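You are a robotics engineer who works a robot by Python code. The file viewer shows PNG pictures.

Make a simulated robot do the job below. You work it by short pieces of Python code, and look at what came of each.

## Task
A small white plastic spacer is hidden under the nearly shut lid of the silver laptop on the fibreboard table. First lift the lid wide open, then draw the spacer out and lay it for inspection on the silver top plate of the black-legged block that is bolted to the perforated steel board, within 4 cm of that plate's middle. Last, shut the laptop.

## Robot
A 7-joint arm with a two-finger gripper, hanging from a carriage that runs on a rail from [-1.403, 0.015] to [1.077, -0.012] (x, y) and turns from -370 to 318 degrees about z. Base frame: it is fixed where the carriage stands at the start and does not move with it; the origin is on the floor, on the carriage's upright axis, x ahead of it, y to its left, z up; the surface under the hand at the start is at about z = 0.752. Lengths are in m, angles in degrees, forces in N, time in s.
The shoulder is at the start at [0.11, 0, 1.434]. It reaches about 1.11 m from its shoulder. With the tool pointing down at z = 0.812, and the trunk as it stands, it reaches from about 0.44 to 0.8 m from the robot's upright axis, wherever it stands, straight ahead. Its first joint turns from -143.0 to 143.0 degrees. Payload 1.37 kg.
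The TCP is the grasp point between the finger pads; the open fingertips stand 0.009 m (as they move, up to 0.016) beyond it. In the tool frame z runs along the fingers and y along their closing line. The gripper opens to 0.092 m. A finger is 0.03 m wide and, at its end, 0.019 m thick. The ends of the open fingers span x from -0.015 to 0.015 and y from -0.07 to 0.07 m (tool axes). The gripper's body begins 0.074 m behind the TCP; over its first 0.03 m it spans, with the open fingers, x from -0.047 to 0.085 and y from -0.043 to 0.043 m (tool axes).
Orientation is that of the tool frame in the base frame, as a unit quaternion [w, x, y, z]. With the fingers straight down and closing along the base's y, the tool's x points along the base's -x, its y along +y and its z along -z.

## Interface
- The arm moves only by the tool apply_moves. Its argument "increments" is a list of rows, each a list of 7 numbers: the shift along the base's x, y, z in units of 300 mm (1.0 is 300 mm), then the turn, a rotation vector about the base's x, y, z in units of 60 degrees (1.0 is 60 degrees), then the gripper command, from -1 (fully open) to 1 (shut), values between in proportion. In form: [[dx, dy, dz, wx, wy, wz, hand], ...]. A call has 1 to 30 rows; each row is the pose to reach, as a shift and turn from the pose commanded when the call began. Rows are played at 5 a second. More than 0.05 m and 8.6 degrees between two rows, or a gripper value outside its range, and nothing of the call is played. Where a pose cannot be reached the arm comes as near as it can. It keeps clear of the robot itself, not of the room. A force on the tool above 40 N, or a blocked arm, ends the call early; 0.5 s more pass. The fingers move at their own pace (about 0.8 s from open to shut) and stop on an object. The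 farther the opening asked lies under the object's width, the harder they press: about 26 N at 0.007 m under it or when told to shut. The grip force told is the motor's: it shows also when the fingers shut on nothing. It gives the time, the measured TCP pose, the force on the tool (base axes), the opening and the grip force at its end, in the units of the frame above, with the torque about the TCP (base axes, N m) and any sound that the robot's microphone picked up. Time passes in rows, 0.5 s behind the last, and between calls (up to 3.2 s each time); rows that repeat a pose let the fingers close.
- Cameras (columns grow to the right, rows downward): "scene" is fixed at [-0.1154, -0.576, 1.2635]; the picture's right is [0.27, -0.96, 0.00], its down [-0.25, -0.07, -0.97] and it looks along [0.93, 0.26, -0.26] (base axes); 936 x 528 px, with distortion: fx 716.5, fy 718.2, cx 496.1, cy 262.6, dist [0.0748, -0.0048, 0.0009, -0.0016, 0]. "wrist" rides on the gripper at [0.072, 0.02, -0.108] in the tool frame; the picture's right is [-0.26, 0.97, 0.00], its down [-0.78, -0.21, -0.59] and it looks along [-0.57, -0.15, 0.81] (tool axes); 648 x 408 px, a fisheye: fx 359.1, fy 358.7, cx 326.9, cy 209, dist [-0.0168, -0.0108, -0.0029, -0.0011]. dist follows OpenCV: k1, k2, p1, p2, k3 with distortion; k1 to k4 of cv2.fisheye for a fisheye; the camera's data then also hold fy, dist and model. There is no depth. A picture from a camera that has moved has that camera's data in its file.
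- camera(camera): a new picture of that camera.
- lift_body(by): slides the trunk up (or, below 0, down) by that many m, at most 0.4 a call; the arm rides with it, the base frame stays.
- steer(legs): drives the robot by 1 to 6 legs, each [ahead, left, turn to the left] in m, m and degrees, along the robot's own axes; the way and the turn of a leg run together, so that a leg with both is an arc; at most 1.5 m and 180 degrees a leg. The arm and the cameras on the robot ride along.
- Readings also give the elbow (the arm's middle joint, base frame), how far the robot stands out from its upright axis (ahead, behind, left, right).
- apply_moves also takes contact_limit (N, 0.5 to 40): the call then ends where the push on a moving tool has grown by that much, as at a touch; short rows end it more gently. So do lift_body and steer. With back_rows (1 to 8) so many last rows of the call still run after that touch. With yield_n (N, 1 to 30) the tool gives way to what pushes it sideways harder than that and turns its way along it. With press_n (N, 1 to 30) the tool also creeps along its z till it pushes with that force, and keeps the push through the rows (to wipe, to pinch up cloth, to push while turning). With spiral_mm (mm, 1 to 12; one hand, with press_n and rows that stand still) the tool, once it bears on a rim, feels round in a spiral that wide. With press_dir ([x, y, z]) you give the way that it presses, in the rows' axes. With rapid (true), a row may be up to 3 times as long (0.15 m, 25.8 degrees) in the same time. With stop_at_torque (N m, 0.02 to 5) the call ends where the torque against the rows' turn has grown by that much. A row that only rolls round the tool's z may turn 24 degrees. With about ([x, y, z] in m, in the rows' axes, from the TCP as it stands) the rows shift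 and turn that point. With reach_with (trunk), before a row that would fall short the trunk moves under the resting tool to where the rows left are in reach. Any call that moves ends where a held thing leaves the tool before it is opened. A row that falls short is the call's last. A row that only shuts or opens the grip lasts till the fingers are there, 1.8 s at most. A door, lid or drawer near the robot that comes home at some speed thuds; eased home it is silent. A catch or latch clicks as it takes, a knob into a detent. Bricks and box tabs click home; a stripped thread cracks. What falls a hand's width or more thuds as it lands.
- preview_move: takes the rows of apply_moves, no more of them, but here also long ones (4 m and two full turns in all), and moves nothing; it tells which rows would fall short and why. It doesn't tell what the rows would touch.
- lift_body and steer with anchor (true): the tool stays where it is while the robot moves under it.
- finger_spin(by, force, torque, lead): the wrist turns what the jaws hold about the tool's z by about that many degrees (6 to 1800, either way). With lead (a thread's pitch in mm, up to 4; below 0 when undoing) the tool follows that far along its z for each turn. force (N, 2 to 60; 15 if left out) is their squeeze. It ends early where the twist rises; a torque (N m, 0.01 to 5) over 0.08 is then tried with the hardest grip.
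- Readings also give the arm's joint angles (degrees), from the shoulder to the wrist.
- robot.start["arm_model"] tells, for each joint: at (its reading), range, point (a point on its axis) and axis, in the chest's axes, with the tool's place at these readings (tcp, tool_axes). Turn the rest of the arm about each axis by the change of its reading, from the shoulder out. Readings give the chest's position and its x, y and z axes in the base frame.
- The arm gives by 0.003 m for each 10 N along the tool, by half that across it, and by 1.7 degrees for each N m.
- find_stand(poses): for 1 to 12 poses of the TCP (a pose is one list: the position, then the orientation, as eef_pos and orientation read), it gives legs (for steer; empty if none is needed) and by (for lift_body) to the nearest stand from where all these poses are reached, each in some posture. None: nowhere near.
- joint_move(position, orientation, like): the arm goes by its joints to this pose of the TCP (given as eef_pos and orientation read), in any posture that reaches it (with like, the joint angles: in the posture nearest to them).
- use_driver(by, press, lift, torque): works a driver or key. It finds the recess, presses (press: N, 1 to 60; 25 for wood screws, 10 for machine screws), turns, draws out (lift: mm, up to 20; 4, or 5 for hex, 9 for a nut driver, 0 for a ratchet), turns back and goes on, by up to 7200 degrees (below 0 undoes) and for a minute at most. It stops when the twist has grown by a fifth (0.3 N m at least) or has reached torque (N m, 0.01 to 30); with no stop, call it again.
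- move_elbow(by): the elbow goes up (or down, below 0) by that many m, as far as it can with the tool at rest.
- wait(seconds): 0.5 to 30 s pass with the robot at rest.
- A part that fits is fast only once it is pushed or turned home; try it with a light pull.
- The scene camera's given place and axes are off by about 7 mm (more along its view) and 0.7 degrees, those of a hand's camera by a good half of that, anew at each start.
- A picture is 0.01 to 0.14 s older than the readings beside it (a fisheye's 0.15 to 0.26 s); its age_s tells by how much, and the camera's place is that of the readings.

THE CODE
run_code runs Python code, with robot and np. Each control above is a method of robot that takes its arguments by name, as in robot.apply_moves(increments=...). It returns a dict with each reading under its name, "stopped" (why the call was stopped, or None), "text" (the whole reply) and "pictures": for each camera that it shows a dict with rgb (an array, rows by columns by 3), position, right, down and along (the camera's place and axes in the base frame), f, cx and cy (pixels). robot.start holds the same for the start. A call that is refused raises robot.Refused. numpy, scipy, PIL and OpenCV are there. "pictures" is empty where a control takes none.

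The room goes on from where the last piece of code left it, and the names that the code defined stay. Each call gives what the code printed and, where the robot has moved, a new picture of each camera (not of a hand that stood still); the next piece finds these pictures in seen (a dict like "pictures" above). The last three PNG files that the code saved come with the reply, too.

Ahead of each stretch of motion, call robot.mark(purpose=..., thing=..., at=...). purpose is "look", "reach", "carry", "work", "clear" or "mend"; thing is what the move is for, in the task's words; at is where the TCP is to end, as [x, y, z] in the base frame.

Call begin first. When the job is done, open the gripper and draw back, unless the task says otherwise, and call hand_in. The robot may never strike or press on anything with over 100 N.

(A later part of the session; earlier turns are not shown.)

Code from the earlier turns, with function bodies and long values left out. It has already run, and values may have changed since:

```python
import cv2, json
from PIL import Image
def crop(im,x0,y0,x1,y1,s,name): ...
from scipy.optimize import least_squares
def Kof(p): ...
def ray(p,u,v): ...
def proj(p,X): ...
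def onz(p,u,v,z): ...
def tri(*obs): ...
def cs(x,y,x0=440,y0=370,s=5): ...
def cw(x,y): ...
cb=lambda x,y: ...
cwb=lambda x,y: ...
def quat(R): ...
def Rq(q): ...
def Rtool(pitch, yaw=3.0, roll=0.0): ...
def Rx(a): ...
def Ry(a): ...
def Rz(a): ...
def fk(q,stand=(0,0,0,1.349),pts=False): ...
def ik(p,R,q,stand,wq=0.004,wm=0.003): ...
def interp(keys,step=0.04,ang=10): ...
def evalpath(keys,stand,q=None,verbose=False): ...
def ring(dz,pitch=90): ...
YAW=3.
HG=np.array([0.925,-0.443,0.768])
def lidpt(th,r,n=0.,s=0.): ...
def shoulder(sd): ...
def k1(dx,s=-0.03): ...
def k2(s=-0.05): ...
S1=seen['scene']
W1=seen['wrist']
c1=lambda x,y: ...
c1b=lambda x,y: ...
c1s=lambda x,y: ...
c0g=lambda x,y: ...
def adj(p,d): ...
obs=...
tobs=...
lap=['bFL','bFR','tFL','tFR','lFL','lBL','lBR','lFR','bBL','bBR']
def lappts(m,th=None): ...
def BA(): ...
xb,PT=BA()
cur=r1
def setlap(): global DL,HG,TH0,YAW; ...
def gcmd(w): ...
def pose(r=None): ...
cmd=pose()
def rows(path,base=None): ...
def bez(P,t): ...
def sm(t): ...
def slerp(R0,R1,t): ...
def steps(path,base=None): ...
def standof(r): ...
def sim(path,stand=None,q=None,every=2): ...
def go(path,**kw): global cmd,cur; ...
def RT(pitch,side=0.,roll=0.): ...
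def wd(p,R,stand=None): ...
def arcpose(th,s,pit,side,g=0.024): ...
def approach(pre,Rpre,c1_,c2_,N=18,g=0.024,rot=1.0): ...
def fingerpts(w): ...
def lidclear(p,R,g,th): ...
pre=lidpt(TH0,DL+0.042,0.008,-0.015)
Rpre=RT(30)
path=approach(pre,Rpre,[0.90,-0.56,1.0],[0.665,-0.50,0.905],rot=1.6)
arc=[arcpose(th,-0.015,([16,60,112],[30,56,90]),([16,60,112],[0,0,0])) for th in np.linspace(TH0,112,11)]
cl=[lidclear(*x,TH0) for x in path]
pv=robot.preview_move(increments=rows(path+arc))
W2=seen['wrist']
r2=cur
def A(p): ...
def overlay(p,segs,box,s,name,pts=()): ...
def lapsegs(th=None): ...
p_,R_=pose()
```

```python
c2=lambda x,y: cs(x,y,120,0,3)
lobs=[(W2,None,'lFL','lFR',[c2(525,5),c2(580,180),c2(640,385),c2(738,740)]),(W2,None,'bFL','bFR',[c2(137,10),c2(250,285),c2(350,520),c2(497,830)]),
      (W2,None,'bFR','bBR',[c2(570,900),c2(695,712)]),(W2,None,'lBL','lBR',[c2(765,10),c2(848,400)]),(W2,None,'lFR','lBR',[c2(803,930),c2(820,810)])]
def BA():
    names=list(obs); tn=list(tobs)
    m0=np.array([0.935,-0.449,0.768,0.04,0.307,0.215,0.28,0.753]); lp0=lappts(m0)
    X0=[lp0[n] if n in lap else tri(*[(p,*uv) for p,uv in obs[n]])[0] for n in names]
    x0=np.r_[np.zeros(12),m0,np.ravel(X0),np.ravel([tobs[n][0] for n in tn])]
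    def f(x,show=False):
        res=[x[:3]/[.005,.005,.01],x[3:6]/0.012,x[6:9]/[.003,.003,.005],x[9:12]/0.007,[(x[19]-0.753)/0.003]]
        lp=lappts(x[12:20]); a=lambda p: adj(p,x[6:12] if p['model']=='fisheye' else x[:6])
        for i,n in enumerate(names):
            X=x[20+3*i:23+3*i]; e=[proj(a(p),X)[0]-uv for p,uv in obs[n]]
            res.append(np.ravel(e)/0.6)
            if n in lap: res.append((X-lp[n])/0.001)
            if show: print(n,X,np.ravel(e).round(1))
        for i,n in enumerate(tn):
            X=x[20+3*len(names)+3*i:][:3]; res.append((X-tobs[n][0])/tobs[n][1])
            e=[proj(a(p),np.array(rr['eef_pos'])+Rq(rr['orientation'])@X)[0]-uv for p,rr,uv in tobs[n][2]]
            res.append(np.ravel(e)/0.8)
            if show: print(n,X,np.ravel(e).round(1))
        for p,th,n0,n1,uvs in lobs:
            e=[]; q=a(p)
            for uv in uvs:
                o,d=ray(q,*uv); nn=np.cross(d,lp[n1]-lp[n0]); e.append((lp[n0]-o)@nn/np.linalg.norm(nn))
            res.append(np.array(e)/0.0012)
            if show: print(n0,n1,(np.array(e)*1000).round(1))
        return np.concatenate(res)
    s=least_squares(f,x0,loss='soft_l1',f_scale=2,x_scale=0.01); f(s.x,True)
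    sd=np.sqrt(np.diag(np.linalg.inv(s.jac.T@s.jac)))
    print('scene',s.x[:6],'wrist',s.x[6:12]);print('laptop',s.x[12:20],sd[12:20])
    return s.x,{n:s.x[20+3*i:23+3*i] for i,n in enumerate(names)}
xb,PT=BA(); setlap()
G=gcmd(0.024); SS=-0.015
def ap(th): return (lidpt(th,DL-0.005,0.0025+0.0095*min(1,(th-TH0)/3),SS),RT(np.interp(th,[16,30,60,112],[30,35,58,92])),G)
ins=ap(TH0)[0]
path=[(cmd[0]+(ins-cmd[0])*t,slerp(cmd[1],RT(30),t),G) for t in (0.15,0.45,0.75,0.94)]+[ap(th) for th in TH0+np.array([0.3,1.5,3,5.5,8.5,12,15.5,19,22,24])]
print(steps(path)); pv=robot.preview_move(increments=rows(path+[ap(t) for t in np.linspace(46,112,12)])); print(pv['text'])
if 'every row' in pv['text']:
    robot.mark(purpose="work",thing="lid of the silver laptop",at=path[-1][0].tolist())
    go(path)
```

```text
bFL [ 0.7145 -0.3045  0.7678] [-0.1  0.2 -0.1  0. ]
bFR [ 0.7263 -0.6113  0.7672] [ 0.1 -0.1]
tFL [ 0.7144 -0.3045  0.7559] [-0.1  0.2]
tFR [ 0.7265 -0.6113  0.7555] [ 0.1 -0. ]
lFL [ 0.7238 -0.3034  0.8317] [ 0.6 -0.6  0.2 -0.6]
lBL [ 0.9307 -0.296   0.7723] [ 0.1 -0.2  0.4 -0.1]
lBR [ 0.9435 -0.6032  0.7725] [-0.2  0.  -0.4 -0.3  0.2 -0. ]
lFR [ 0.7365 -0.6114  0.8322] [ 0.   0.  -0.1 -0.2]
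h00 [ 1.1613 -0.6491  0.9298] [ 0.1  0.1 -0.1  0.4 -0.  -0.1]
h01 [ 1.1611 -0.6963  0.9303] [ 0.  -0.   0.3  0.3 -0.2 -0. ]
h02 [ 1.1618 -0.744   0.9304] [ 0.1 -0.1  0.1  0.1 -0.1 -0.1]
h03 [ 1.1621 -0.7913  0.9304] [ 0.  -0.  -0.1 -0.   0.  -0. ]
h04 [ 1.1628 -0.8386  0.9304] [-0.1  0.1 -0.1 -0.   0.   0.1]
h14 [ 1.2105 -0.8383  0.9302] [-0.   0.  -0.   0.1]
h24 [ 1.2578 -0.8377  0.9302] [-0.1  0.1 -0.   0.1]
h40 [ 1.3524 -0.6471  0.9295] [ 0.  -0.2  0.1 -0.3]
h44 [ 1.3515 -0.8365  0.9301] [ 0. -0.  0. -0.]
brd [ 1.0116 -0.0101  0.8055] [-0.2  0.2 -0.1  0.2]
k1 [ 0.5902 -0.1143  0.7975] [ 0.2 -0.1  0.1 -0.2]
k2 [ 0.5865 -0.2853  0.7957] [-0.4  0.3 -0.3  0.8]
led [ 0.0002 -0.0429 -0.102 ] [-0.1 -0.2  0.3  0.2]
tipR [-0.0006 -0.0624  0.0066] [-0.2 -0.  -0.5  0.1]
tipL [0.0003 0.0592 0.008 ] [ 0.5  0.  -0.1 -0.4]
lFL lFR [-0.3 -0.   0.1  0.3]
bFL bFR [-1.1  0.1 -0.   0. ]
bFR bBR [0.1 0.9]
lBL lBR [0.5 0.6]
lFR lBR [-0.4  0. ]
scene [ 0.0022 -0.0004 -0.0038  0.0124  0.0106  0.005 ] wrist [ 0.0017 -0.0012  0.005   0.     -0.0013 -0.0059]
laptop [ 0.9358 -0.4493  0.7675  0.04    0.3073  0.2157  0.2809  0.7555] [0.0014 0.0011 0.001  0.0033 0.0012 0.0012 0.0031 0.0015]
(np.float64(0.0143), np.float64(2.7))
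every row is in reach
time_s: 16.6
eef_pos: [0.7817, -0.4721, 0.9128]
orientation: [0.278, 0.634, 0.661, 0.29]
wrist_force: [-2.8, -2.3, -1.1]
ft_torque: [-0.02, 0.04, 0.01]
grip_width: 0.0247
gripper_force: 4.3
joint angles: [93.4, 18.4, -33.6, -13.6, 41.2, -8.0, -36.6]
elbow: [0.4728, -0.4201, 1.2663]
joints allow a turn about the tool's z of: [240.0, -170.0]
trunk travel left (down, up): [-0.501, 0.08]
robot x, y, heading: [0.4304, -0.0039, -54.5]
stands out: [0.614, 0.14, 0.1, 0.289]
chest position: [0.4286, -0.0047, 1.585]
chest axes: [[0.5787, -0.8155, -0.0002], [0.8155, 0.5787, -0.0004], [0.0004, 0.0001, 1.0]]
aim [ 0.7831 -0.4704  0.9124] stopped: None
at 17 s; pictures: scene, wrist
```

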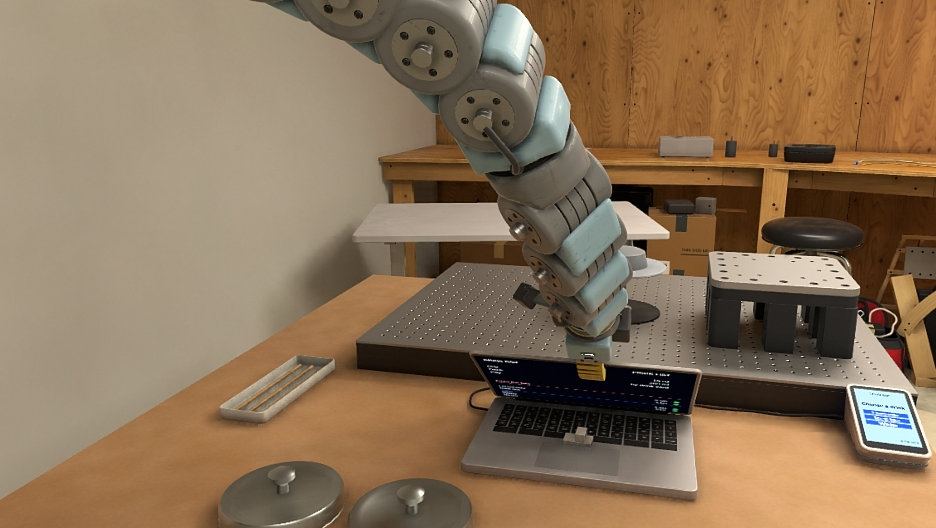

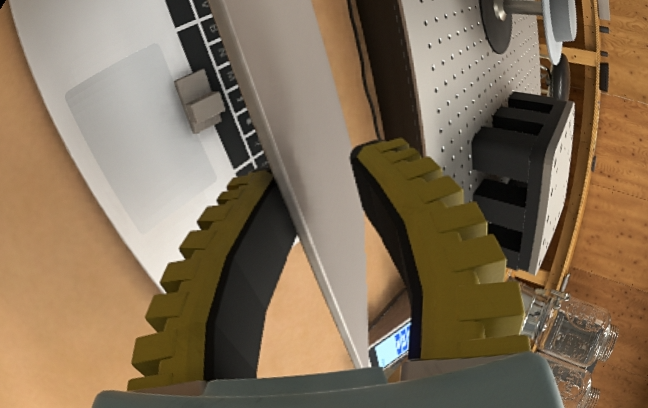

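```python
S3=seen['scene'];W3=seen['wrist'];r3=cur
overlay(W3,lapsegs(40),(0,0,440,400),3,'a.png')
overlay(S3,lapsegs(40),(440,320,720,510),5,'b.png')
def ap2(th,pit,side): return (lidpt(th,DL-0.005,0.012,SS),RT(np.interp(th,*pit),np.interp(th,*side)),G)
for pit,side in [(([30,60,112],[35,58,92]),([40,112],[0,0])),(([40,60,112],[42.7,54,90]),([40,60,80,112],[0,14,14,0])),(([40,60,80,112],[42.7,48,62,88]),([40,60,80,112],[0,12,14,4]))]:
    arc=[ap2(t,pit,side) for t in np.linspace(46,112,12)]
    print([round(wd(p,R),3) for p,R,g in arc]); sim(arc,every=1); print(robot.preview_move(increments=rows(arc))['text'])
```

```text
[0.65, 0.639, 0.633, 0.633, 0.637, 0.646, 0.659, 0.676, 0.696, 0.72, 0.746, 0.774]
0 [ 0.799 -0.47   0.927] [ 80.  24. -36. -16.  83.  -7. -58.] 0.0
1 [ 0.816 -0.469  0.941] [ 67.  27. -36. -17. 101.  -7. -62.] 0.025
2 [ 0.835 -0.468  0.953] [ 59.  29. -36. -17. 100.  -7. -51.] 0.045
3 [ 0.855 -0.468  0.962] [ 52.  30. -36. -17.  94.  -6. -38.] 0.048
4 [ 0.876 -0.467  0.97 ] [ 45.  31. -36. -17.  86.  -6. -22.] 0.036
5 [ 0.897 -0.466  0.975] [ 40.  33. -36. -17.  75.  -5.  -5.] 0.01
6 [ 0.919 -0.465  0.978] [ 34.  33. -34. -16.  52.  -6.  19.] 0.0
7 [ 0.941 -0.464  0.978] [ 31.  31. -31. -14.  22.  -8.  46.] 0.0
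8 [ 0.963 -0.463  0.977] [ 28.  29. -29. -11.   4. -12.  60.] 0.0
9 [ 0.985 -0.462  0.973] [ 21.  27. -25.  -8.  -6. -16.  64.] 0.0
10 [ 1.006 -0.462  0.967] [ 10.  25. -18.  -4.  -9. -20.  63.] 0.0
11 [ 1.026 -0.461  0.958] [-20.  23.  -0.   1.  -2. -24.  54.] 0.002
would fall short: row 4, 12 (row 4: joint 3, 4 at its end (1 is at the shoulder); short by 0.011 m and 2.0 degrees; another posture of the arm reaches the last pose; with reach_with the robot looks for a place from which the rows are in reach)
[0.662, 0.662, 0.668, 0.671, 0.673, 0.68, 0.689, 0.697, 0.71, 0.726, 0.746, 0.768]
0 [ 0.799 -0.47   0.927] [ 84.  21. -35. -14.  46.  -9. -30.] 0.0
1 [ 0.816 -0.469  0.941] [ 75.  23. -34. -13.  49. -10. -23.] 0.0
2 [ 0.835 -0.468  0.953] [ 66.  25. -33. -13.  47. -11. -13.] 0.0
3 [ 0.855 -0.468  0.962] [ 60.  26. -33. -12.  45. -12.  -4.] 0.0
4 [ 0.876 -0.467  0.97 ] [ 55.  27. -32. -12.  41. -12.   5.] 0.0
5 [ 0.897 -0.466  0.975] [ 49.  27. -31. -11.  34. -13.  16.] 0.0
6 [ 0.919 -0.465  0.978] [ 43.  27. -30. -10.  26. -14.  28.] 0.0
7 [ 0.941 -0.464  0.978] [ 38.  27. -29.  -9.  16. -14.  39.] 0.0
8 [ 0.963 -0.463  0.977] [ 32.  26. -27.  -8.   7. -16.  49.] 0.0
9 [ 0.985 -0.462  0.973] [ 24.  25. -24.  -6.  -1. -18.  56.] 0.0
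10 [ 1.006 -0.462  0.967] [ 13.  24. -19.  -4.  -7. -20.  60.] 0.0
11 [ 1.026 -0.461  0.958] [ -7.  23.  -8.  -1.  -6. -22.  58.] 0.0
every row is in reach
[0.663, 0.663, 0.668, 0.669, 0.671, 0.677, 0.686, 0.694, 0.708, 0.725, 0.747, 0.771]
0 [ 0.799 -0.47   0.927] [ 86.  20. -34. -13.  46.  -9. -32.] 0.0
1 [ 0.816 -0.469  0.941] [ 79.  22. -34. -13.  50. -10. -28.] 0.0
2 [ 0.835 -0.468  0.953] [ 71.  24. -33. -13.  51. -11. -22.] 0.0
3 [ 0.855 -0.468  0.962] [ 65.  25. -33. -13.  51. -11. -15.] 0.0
4 [ 0.876 -0.467  0.97 ] [ 59.  26. -33. -12.  49. -11.  -6.] 0.0
5 [ 0.897 -0.466  0.975] [ 53.  27. -32. -12.  43. -12.   5.] 0.0
6 [ 0.919 -0.465  0.978] [ 47.  27. -30. -11.  34. -13.  17.] 0.0
7 [ 0.941 -0.464  0.978] [ 41.  27. -29. -10.  24. -13.  30.] 0.0
8 [ 0.963 -0.463  0.977] [ 34.  26. -27.  -8.  13. -15.  42.] 0.0
9 [ 0.985 -0.462  0.973] [ 26.  25. -24.  -6.   4. -17.  50.] 0.0
10 [ 1.006 -0.462  0.967] [ 14.  24. -18.  -4.  -1. -20.  54.] 0.0
11 [ 1.026 -0.461  0.958] [-11.  23.  -5.  -0.   1. -23.  52.] 0.0
every row is in reach
at 17 s; pictures: scene, wrist, a.png, b.png
```

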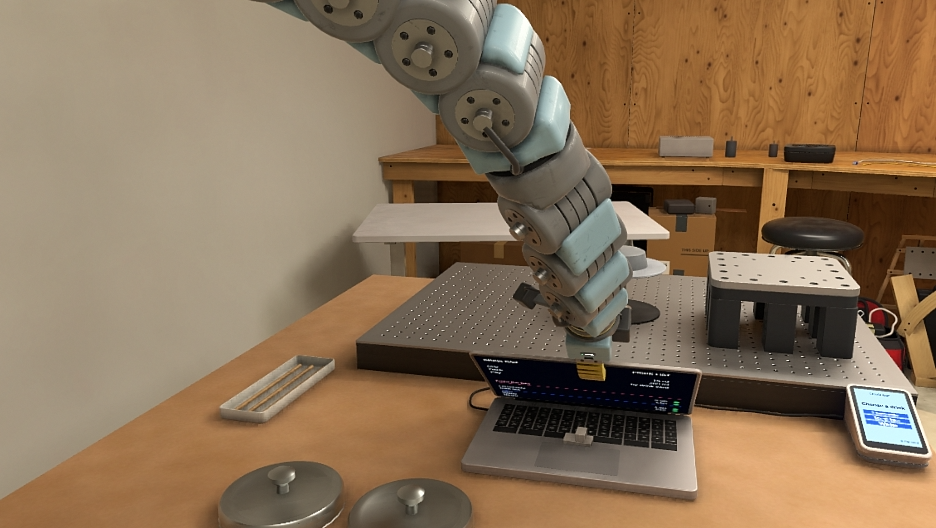

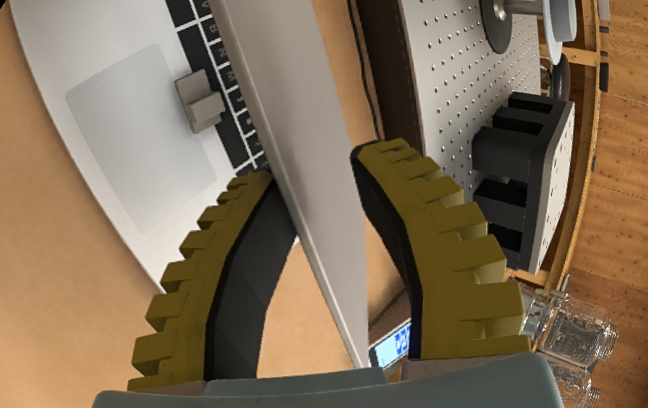

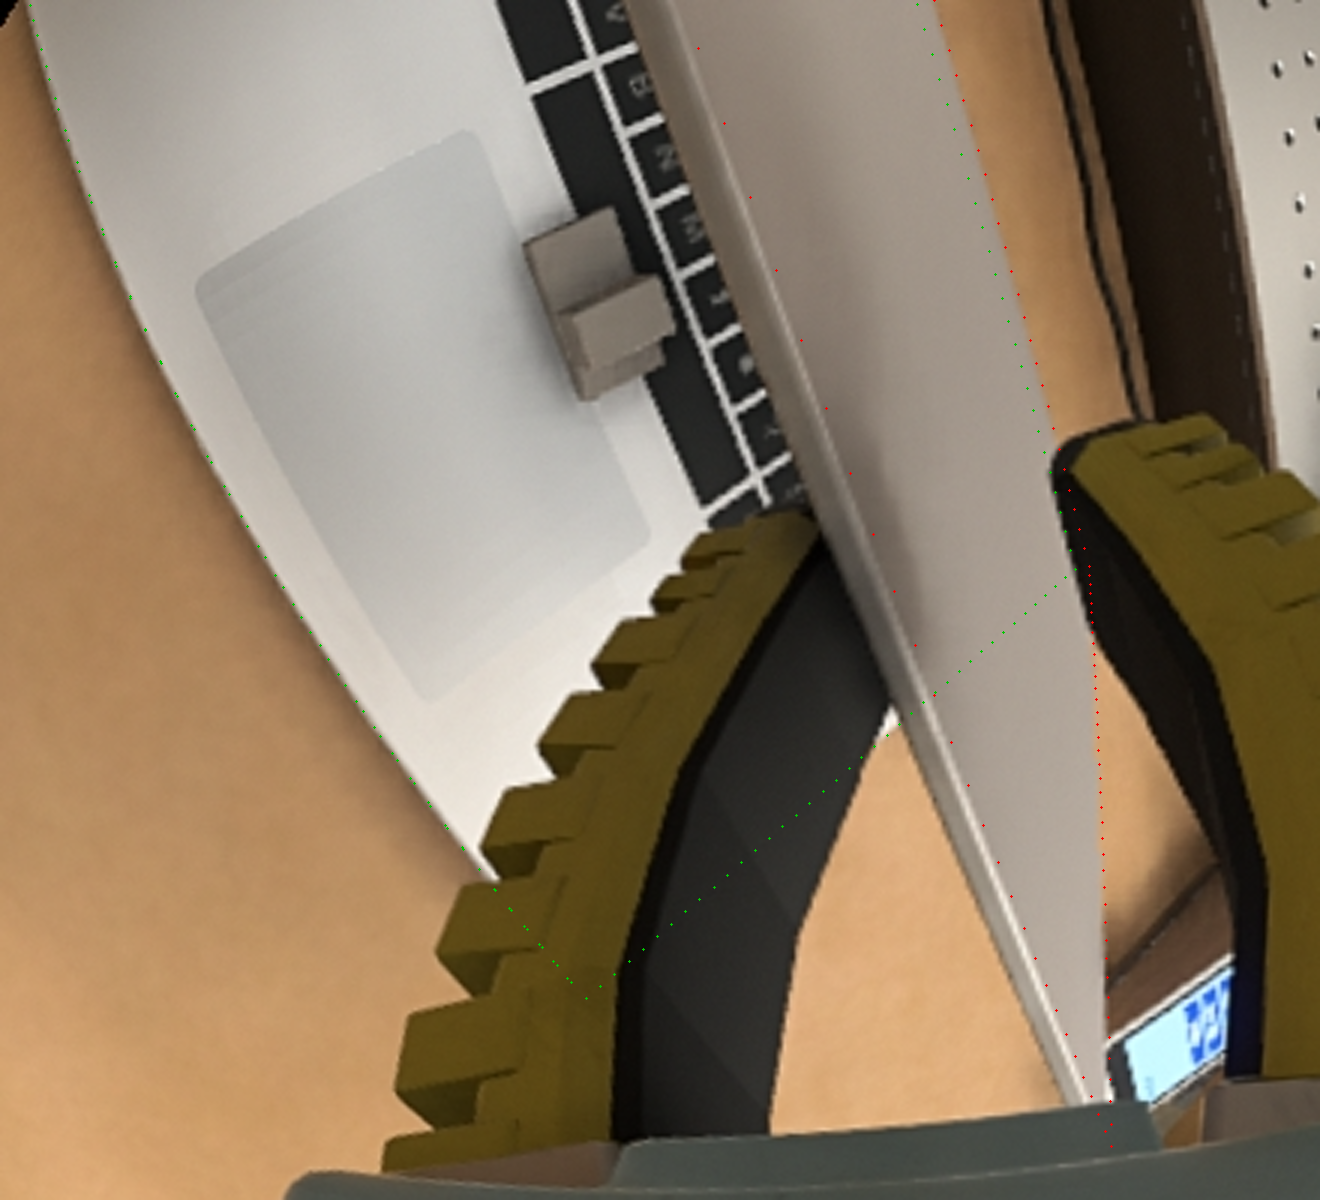

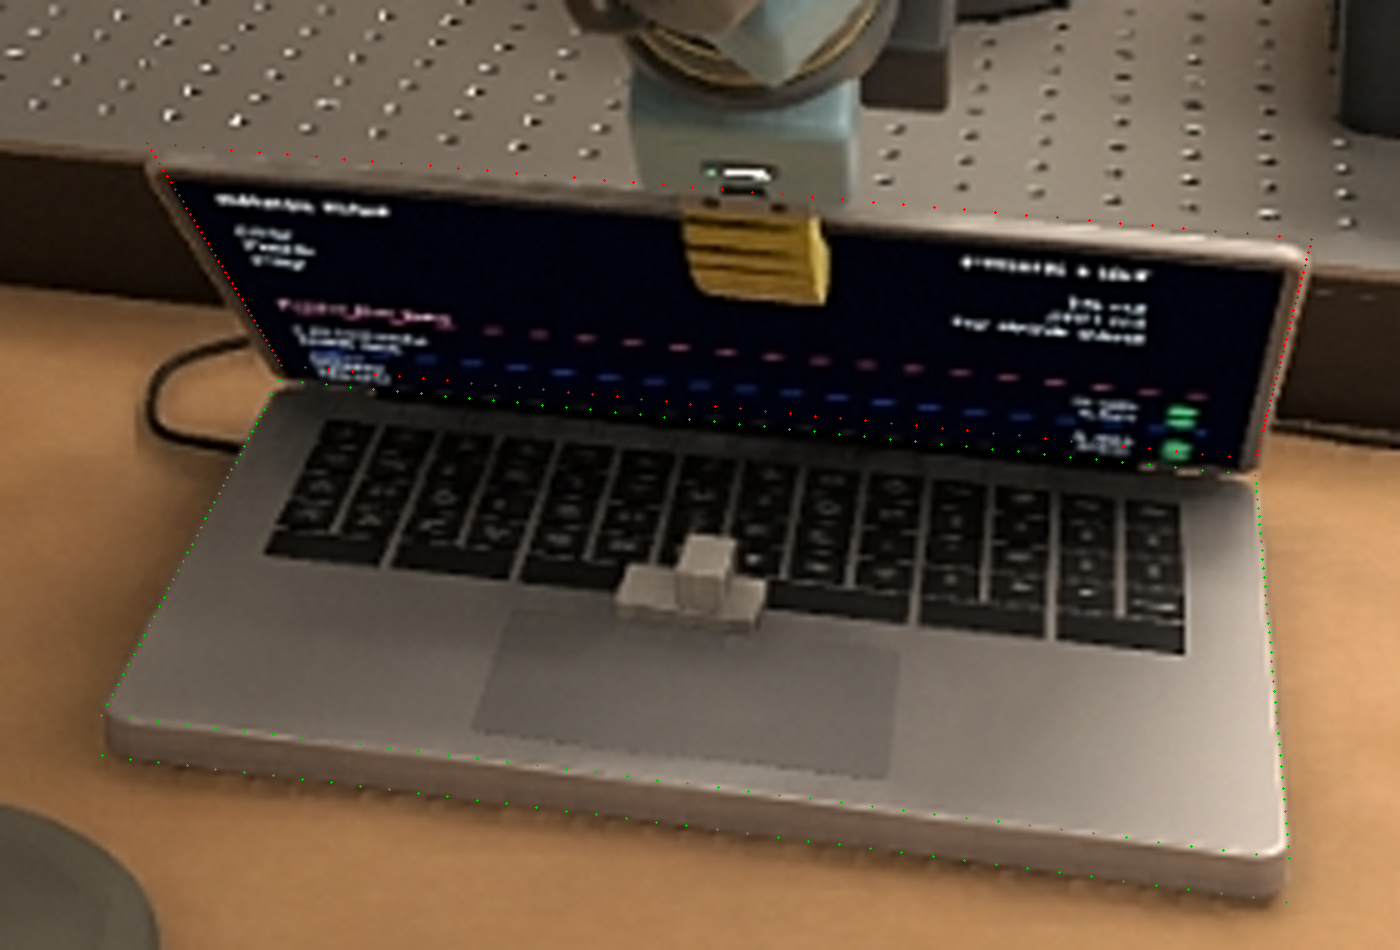

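```python
TIP=np.array([0,-0.012,0.012])
X=(cmd[0]+cmd[1]@TIP-HG)@Rz(np.radians(YAW)); t=np.radians(TH0+24)
rc,nc=-X[0]*np.cos(t)+X[2]*np.sin(t),X[0]*np.sin(t)+X[2]*np.cos(t); print(rc,nc)
from scipy.interpolate import PchipInterpolator as PC
pitf=PC([40,60,100,116],[42.7,54,79,85]); sidef=PC([40,60,80,116],[0,14,14,0])
def ap3(th,dr=0,dn=0):
    R=RT(float(pitf(th)),float(sidef(th))); return (lidpt(th,rc+dr,nc+dn,SS)-R@TIP,R,G)
ths=[41.5,44,47.5,51.5,55.5,59.5,63.5,67.5,71.5,75.5,79.5,83.5,87.5,91.5,95,98,100.5,102]
pa=[ap3(t) for t in ths]; pb=[ap3(t) for t in np.linspace(104,116,7)]
print(steps(pa),[round(wd(p,R),3) for p,R,g in pa+pb+[ap3(116,0.035,-0.008)]])
pv=robot.preview_move(increments=rows(pa+pb+[ap3(116,0.035,-0.008)])); print(pv['text'])
if 'every row' in pv['text']:
    robot.mark(purpose="work",thing="lid of the silver laptop",at=pb[-1][0].tolist())
    r=go(pa)
    if not r['stopped'] and np.linalg.norm(r['wrist_force'])<6: go(pb,contact_limit=3)
```

```text
0.19922931793141346 -0.0005409410414793092
(np.float64(0.0146), np.float64(3.9)) [0.666, 0.666, 0.668, 0.671, 0.673, 0.673, 0.672, 0.672, 0.674, 0.679, 0.685, 0.692, 0.7, 0.708, 0.715, 0.721, 0.726, 0.73, 0.734, 0.738, 0.742, 0.747, 0.751, 0.756, 0.761, 0.748]
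every row is in reach
time_s: 20.6
eef_pos: [0.986, -0.4653, 0.9768]
orientation: [0.009, 0.684, 0.72, 0.115]
wrist_force: [-1.2, -0.3, 0.7]
ft_torque: [-0.04, 0.04, -0.01]
grip_width: 0.0247
gripper_force: 3.0
joint angles: [4.4, 29.5, -11.5, -11.4, 18.7, -13.9, 37.3]
elbow: [0.8259, -0.43, 1.3991]
joints allow a turn about the tool's z of: [150.0, -220.0]
trunk travel left (down, up): [-0.501, 0.08]
robot x, y, heading: [0.4305, -0.0039, -54.5]
stands out: [0.756, 0.14, 0.238, 0.117]
chest position: [0.4287, -0.0059, 1.5842]
chest axes: [[0.5788, -0.8154, 0.0], [0.8154, 0.5788, -0.0001], [0.0001, 0.0, 1.0]]
aim [ 0.9871 -0.4639  0.9763] stopped: None
time_s: 23.0
eef_pos: [1.0333, -0.4613, 0.9614]
orientation: [0.029, 0.694, 0.719, 0.032]
wrist_force: [-0.5, 0.9, 0.1]
ft_torque: [0.0, 0.05, 0.0]
grip_width: 0.0244
gripper_force: 2.6
joint angles: [-9.9, 26.8, -6.1, -6.9, 1.4, -16.3, 54.1]
elbow: [0.8679, -0.3791, 1.3714]
joints allow a turn about the tool's z of: [130.0, -230.0]
trunk travel left (down, up): [-0.501, 0.08]
robot x, y, heading: [0.4305, -0.004, -54.5]
stands out: [0.776, 0.14, 0.299, 0.117]
chest position: [0.4287, -0.0059, 1.5842]
chest axes: [[0.5788, -0.8155, 0.0], [0.8155, 0.5788, -0.0001], [0.0001, 0.0, 1.0]]
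aim [ 1.0341 -0.4604  0.9598] stopped: None
at 23 s; pictures: scene, wrist
```

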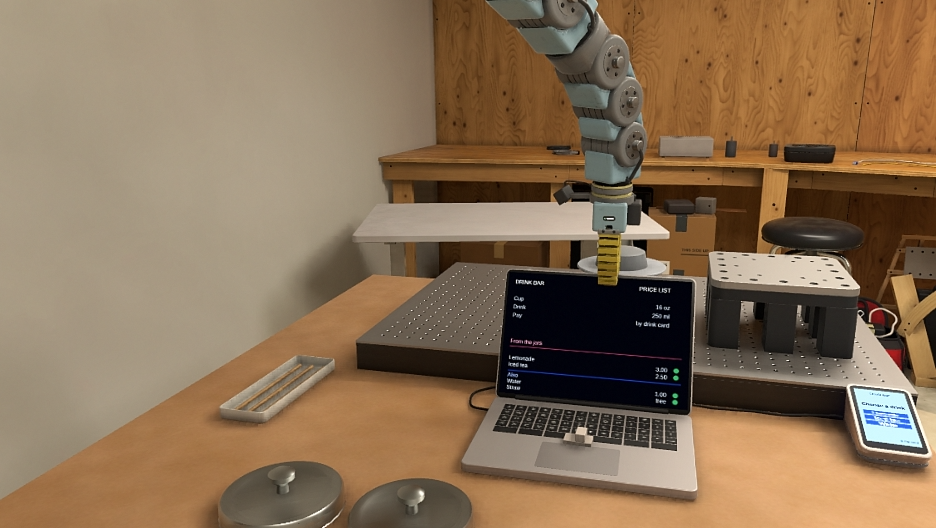

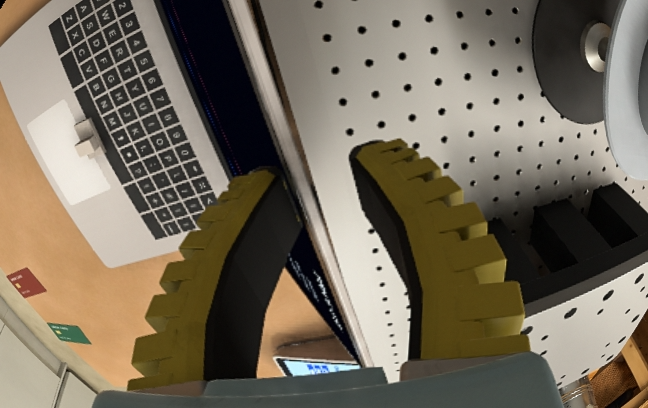

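```python
S4=seen['scene'];W4=seen['wrist'];r4=cur
overlay(S4,lapsegs(116),(440,250,720,510),4,'c.png')
crop(W3['rgb'],165,55,245,145,12,'a.png')
a=cv2.resize(S4['rgb'][415:460,555:605],None,fx=16,fy=16,interpolation=cv2.INTER_CUBIC); b=cv2.resize(W4['rgb'][115:160,68:113],None,fx=16,fy=16,interpolation=cv2.INTER_CUBIC)
Image.fromarray(np.hstack([a,b])).save('b.png')
```

```text
at 23 s; pictures: c.png, a.png, b.png
```

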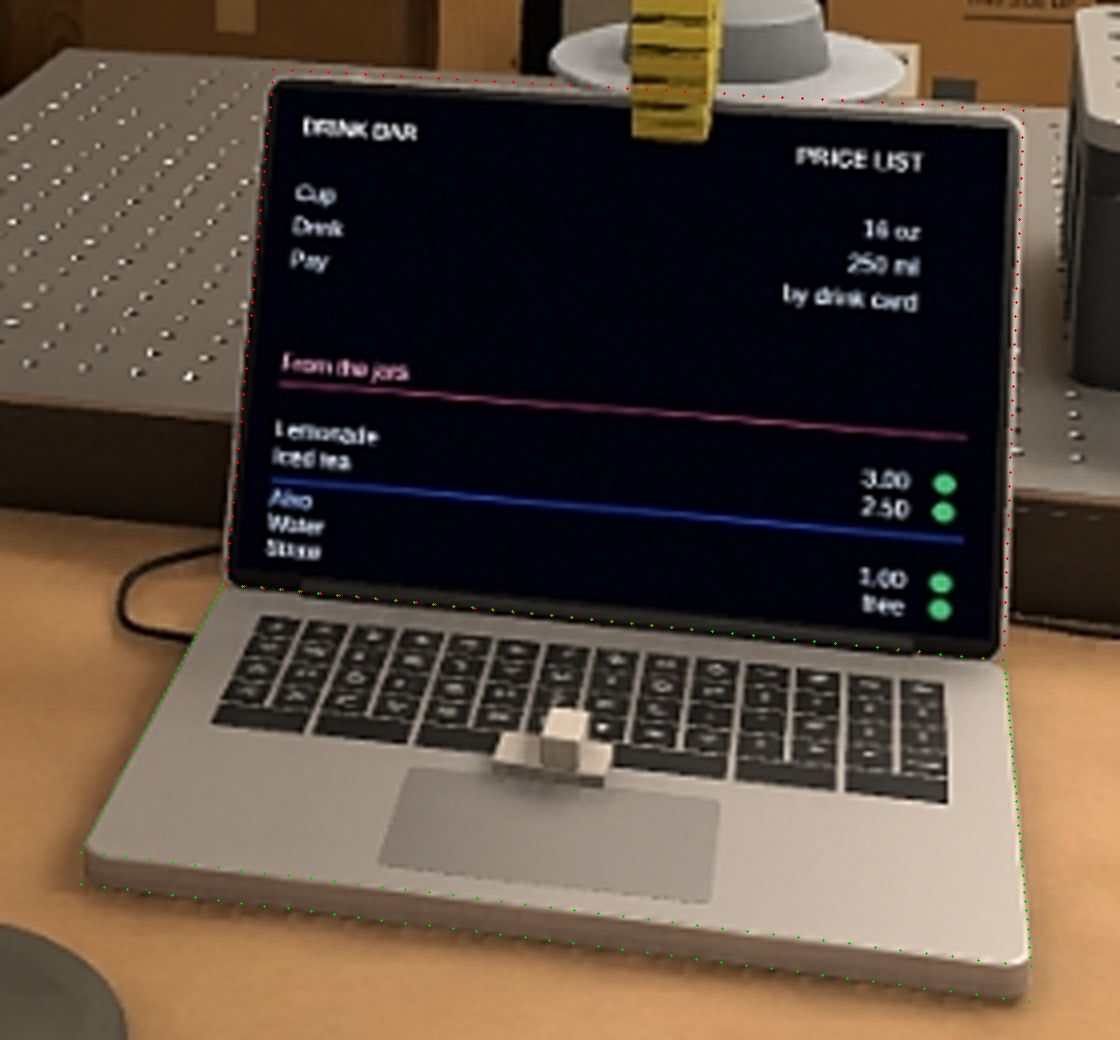

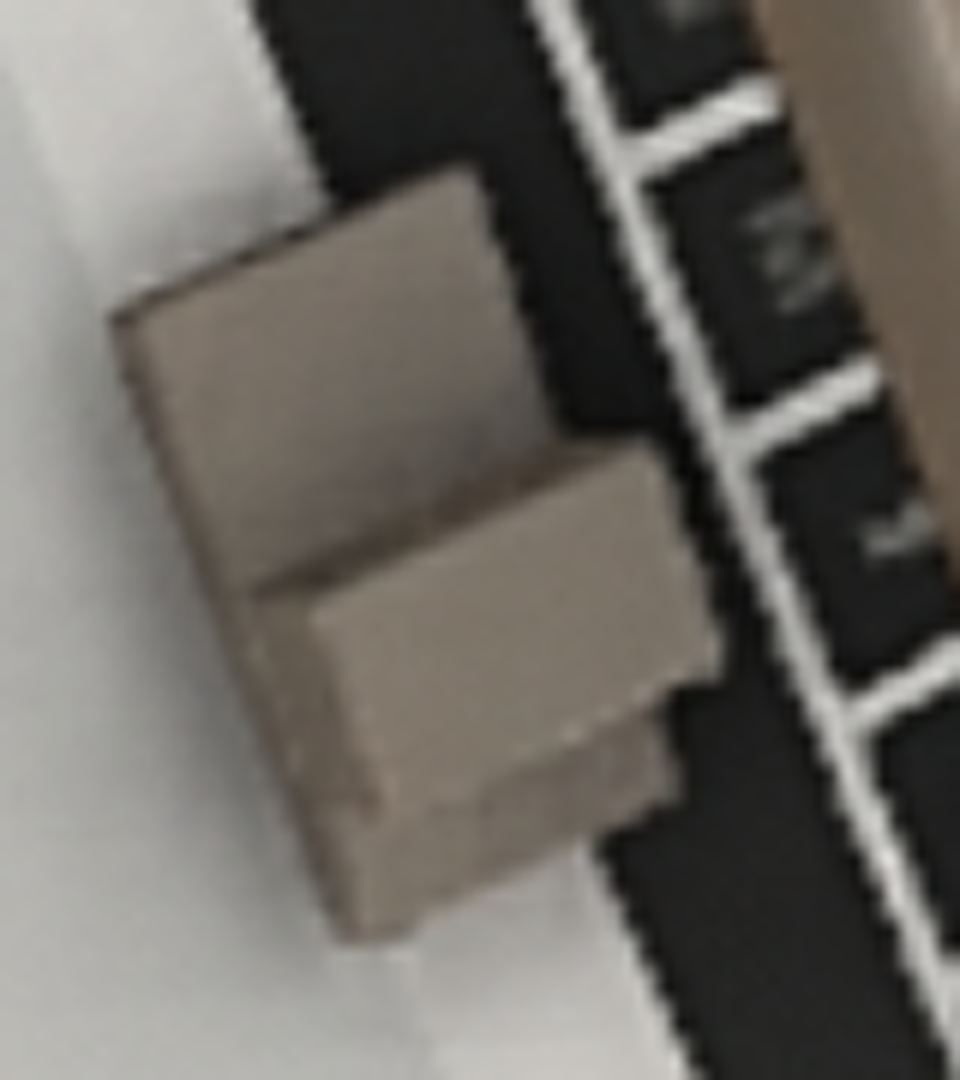

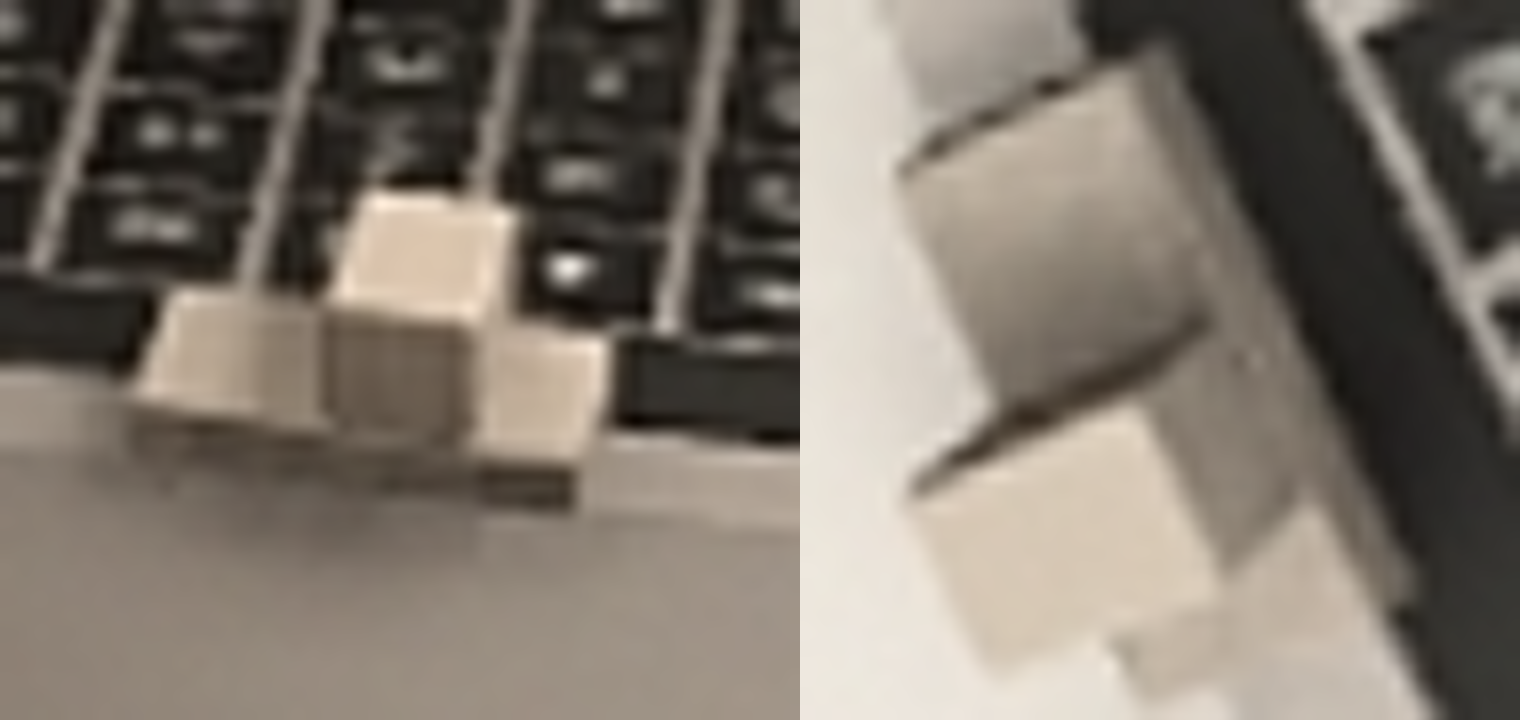

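```python
a3=lambda x,y:(A(W3),*cs(x,y,165,55,12)); a4=lambda x,y:(A(S4),*cs(x,y,555,415,16)); b4=lambda x,y:(A(W4),*cs(x-800,y,68,115,16))
SP={'topFL':tri(a3(315,602),a4(328,303),b4(910,497)),'topBL':tri(a3(650,440),a4(365,188),b4(1140,398)),'topBR':tri(a3(728,668),a4(518,205),b4(1225,590)),'topFR':tri(a3(392,822),a4(482,322),b4(990,680)),
'plFL':tri(a3(130,322),a4(135,400),b4(900,178)),'plBL':tri(a3(470,162),a4(172,286),b4(1125,65)),'plBR':tri(a3(685,795),a4(612,340)),'plFR':tri(a3(372,950),a4(578,462),b4(1150,705))}
for k,v in SP.items(): print(k,v)
top=np.mean([SP[k][0] for k in SP if k[0]=='t'],0); pl=np.mean([SP[k][0] for k in SP if k[0]=='p'],0); print(top,pl)
# fingertip corners in the tool frame from the wrist picture
def intool(p,r,uv,x):
    o,d=ray(A(p),*uv); p_,R_=pose(r); o=R_.T@(o-p_); d=R_.T@d; return o+d*(x-o[0])/d[0]
for uv in [c2(480,502),c2(450,497),c2(395,515),c2(690,455),c2(740,427),c2(785,421)]: print(intool(W2,r2,uv,0.013))
print(intool(W2,r2,c2(548,672),-0.015),intool(W2,r2,c2(728,628),-0.015))
```

```text
topFL (array([ 0.8013, -0.4472,  0.7846]), [0.0005, 0.001, 0.0011])
topBL (array([ 0.8226, -0.4474,  0.7854]), [0.0003, 0.0011, 0.0012])
topBR (array([ 0.8222, -0.4609,  0.7858]), [0.0003, 0.0009, 0.0008])
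topFR (array([ 0.8008, -0.4603,  0.7849]), [0.0006, 0.0006, 0.0008])
plFL (array([ 0.8018, -0.4303,  0.7726]), [0.0007, 0.0012, 0.0012])
plBL (array([ 0.8234, -0.4301,  0.7733]), [0.0001, 0.0011, 0.0013])
plBR (array([ 0.8218, -0.4692,  0.7745]), [0.0005, 0.0005])
plFR (array([ 0.8016, -0.4693,  0.7725]), [0.0005, 0.0009, 0.0008])
[ 0.8117 -0.454   0.7852] [ 0.8122 -0.4497  0.7732]
[ 0.013  -0.0129  0.0093]
[ 0.013  -0.0173  0.0126]
[ 0.013  -0.0245  0.0115]
[0.013  0.013  0.0087]
[0.013  0.0193 0.013 ]
[0.013  0.0247 0.012 ]
[-0.015  -0.013   0.0106] [-0.015   0.0119  0.012 ]
at 23 s; pictures: none, as the robot has not moved
```

```python
from scipy.interpolate import CubicSpline
def spline(P,N,ease=sm):
    P=np.array(P,float); d=np.r_[0,np.cumsum(np.linalg.norm(np.diff(P,axis=0),axis=1)**0.6)]; d/=d[-1]
    c=PC(d,P); return [c(ease(i/N)) for i in range(1,N+1)],[ease(i/N) for i in range(1,N+1)]
Rg=Rtool(90,-1.0); gp=np.array([0.812,-0.4525,0.786])
soft=lambda t:0.5*t+0.5*sm(t)
P,T=spline([cmd[0],[1.039,-0.460,0.995],[1.005,-0.459,1.012],[0.87,-0.455,0.925],gp+[0,0,0.042]],20,soft)
path=[(p,slerp(cmd[1],Rg,sm((t-0.3)/0.6)),G+(gcmd(0.046)-G)*sm((t-0.5)/0.4)) for p,t in zip(P,T)]
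cl=[lidclear(*x,116) for x in path]; print(steps(path),cl,[round(wd(p,R),2) for p,R,g in path])
pv=robot.preview_move(increments=rows(path+[(gp,Rg,0)])); print(pv['text'])
if 'every row' in pv['text'] and min(cl[5:])>0.012 and steps(path)[0]<0.05:
    robot.mark(purpose="reach",thing="white plastic spacer",at=path[-1][0].tolist())
    go(path)
```

```text
(np.float64(0.031), np.float64(0.9)) [-0.0, 0.003, 0.009, 0.017, 0.025, 0.033, 0.037, 0.035, 0.039, 0.055, 0.068, 0.079, 0.085, 0.088, 0.09, 0.091, 0.092, 0.092, 0.091, 0.09] [0.76, 0.75, 0.75, 0.74, 0.74, 0.72, 0.71, 0.7, 0.69, 0.69, 0.68, 0.68, 0.68, 0.69, 0.69, 0.7, 0.71, 0.71, 0.72, 0.72]
every row is in reach
time_s: 27.4
eef_pos: [0.8123, -0.4543, 0.8293]
orientation: [0.001, 0.713, 0.701, 0.001]
wrist_force: [0.1, -0.5, -1.2]
ft_torque: [0.03, 0.02, 0.0]
grip_width: 0.0469
gripper_force: 1.8
joint angles: [29.7, 23.1, -20.8, -11.8, -28.3, -9.9, 71.3]
elbow: [0.7187, -0.419, 1.2869]
joints allow a turn about the tool's z of: [150.0, -240.0]
trunk travel left (down, up): [-0.501, 0.08]
robot x, y, heading: [0.4305, -0.0039, -54.5]
stands out: [0.653, 0.14, 0.136, 0.151]
chest position: [0.429, -0.0049, 1.5856]
chest axes: [[0.5788, -0.8155, 0.0001], [0.8155, 0.5788, 0.0], [0.0, 0.0001, 1.0]]
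aim [ 0.812  -0.4525  0.828 ] stopped: None
at 27 s; pictures: scene, wrist
```

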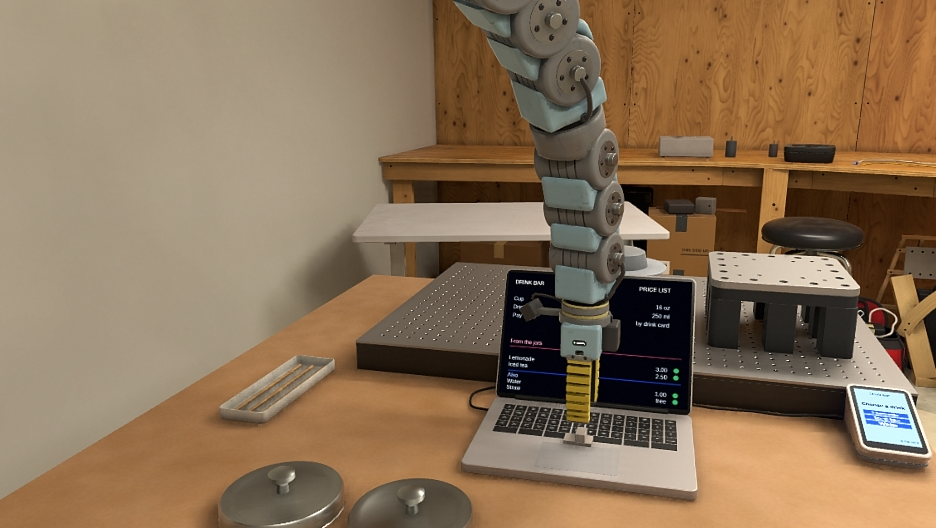

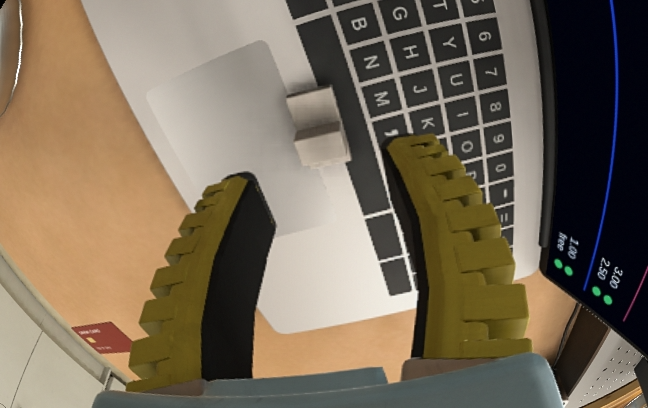

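```python
S5=seen['scene'];W5=seen['wrist'];r5=cur
overlay(W5,lapsegs(116),(220,60,440,240),6,'a.png',[v[0] for v in SP.values()])
PM=np.mean([PT[k] for k in ('h00','h04','h40','h44')],0); print('plate mid',PM)
sA=standof(cur)
# pedestal
print('pedestal top',tri((A(S1),622,249),(A(W1),596,126)),'disc',tri((A(S1),622,265),(A(W1),577,112)))
for dx in (0.56,0.6,0.63):
    sB=(sA[0]+dx,sA[1]-0.0109*dx,sA[2],sA[3])
    print(dx,'place',[round(wd([PM[0]+ox,PM[1]+oy,z],Rg,sB),3) for ox,oy in ((0,0),(-0.003,0.008)) for z in (0.9485,0.99)],
      'close',[round(wd(lidpt(th,0.195,0.02,-0.02),RT(pt,sd),sB),3) for th,pt,sd in ((125,125,15),(116,125,15),(90,125,15),(60,120,10),(30,110,0),(0,110,0),(0,110,-10),(0,120,-10))])
```

```text
plate mid [ 1.257  -0.7428  0.9299]
pedestal top (array([ 1.2929, -0.4584,  0.9405]), [0.0013, 0.0013]) disc (array([ 1.2879, -0.4595,  0.909 ]), [0.002, 0.002])
0.56 place [0.796, 0.775, 0.789, 0.767] close [0.663, 0.646, 0.618, 0.617, 0.658, 0.744, 0.73, 0.732]
0.6 place [0.787, 0.765, 0.779, 0.758] close [0.656, 0.64, 0.618, 0.624, 0.671, 0.758, 0.744, 0.744]
0.63 place [0.781, 0.759, 0.773, 0.752] close [0.653, 0.637, 0.619, 0.631, 0.682, 0.769, 0.755, 0.754]
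at 27 s; pictures: a.png
```

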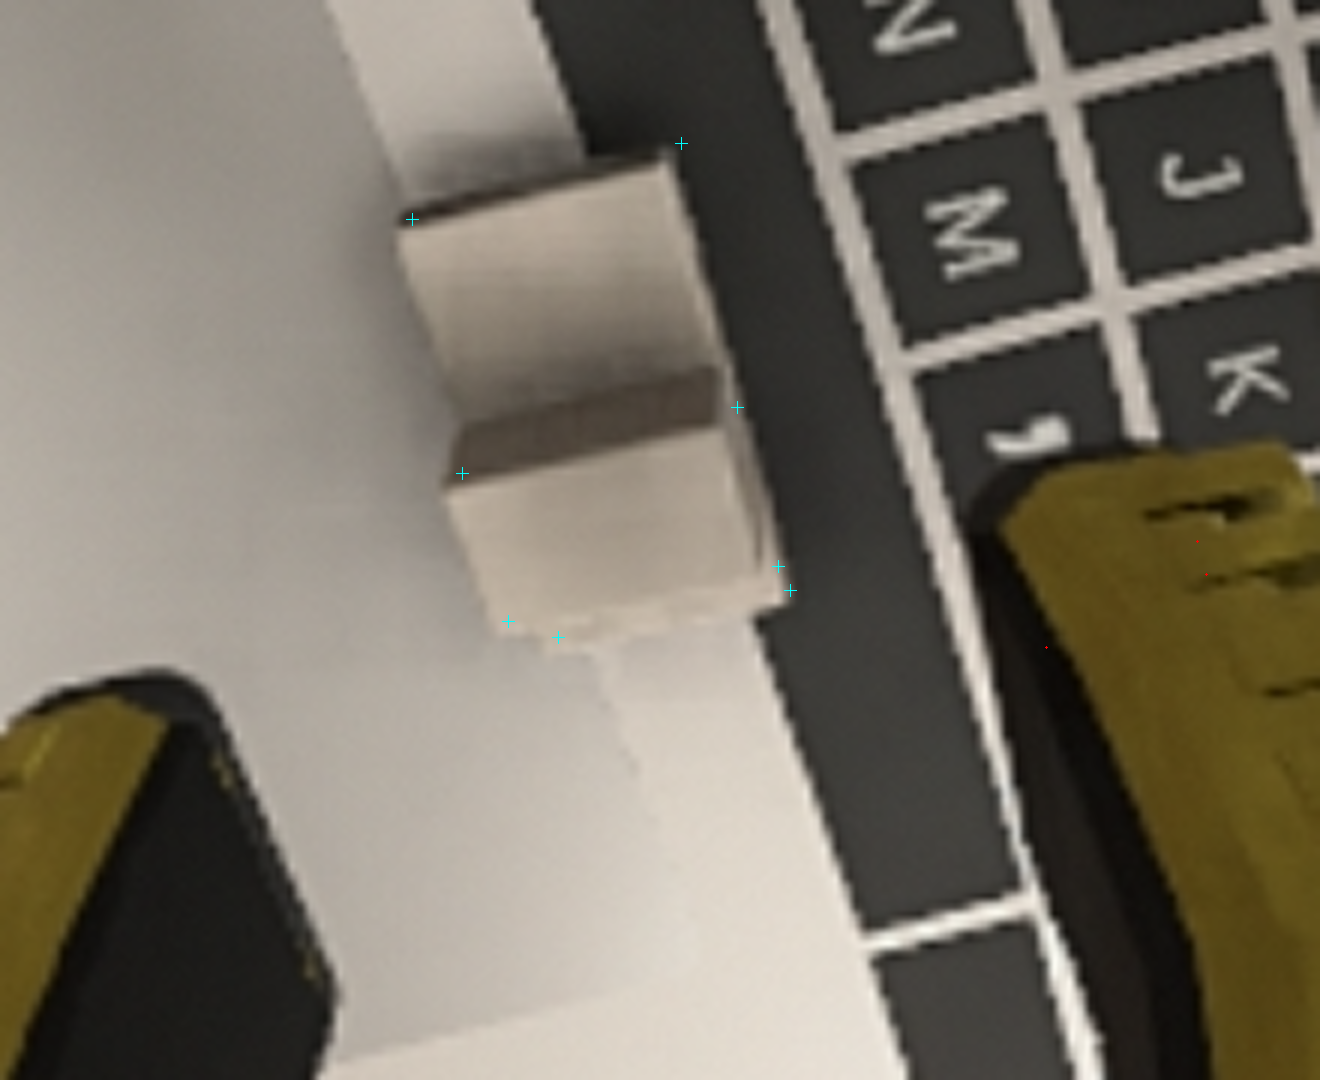

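```python
gp=np.array([0.8108,-0.4515,0.7852]); GO=gcmd(0.046); GC=gcmd(0.016)
robot.mark(purpose="reach",thing="white plastic spacer",at=gp.tolist())
r=go([(cmd[0]+(gp-cmd[0])*t,Rg,GO) for t in (0.2,0.5,0.78,0.94,1.0)]+[(gp,Rg,GC)])
```

```text
time_s: 29.9
eef_pos: [0.8109, -0.4517, 0.7865]
orientation: [0.003, 0.713, 0.701, 0.001]
wrist_force: [-0.3, 1.2, 3.4]
ft_torque: [-0.02, 0.0, 0.02]
grip_width: 0.0187
gripper_force: 9.2
joint angles: [27.4, 19.3, -17.1, -7.9, -31.0, -11.6, 65.2]
elbow: [0.7043, -0.4027, 1.2351]
joints allow a turn about the tool's z of: [130.0, -230.0]
trunk travel left (down, up): [-0.501, 0.08]
robot x, y, heading: [0.4305, -0.0039, -54.5]
stands out: [0.649, 0.14, 0.135, 0.139]
chest position: [0.4291, -0.0048, 1.5856]
chest axes: [[0.5789, -0.8154, 0.0001], [0.8154, 0.5789, 0.0002], [-0.0002, 0.0, 1.0]]
aim [ 0.8108 -0.4515  0.7852] stopped: None
at 30 s; pictures: scene, wrist
```

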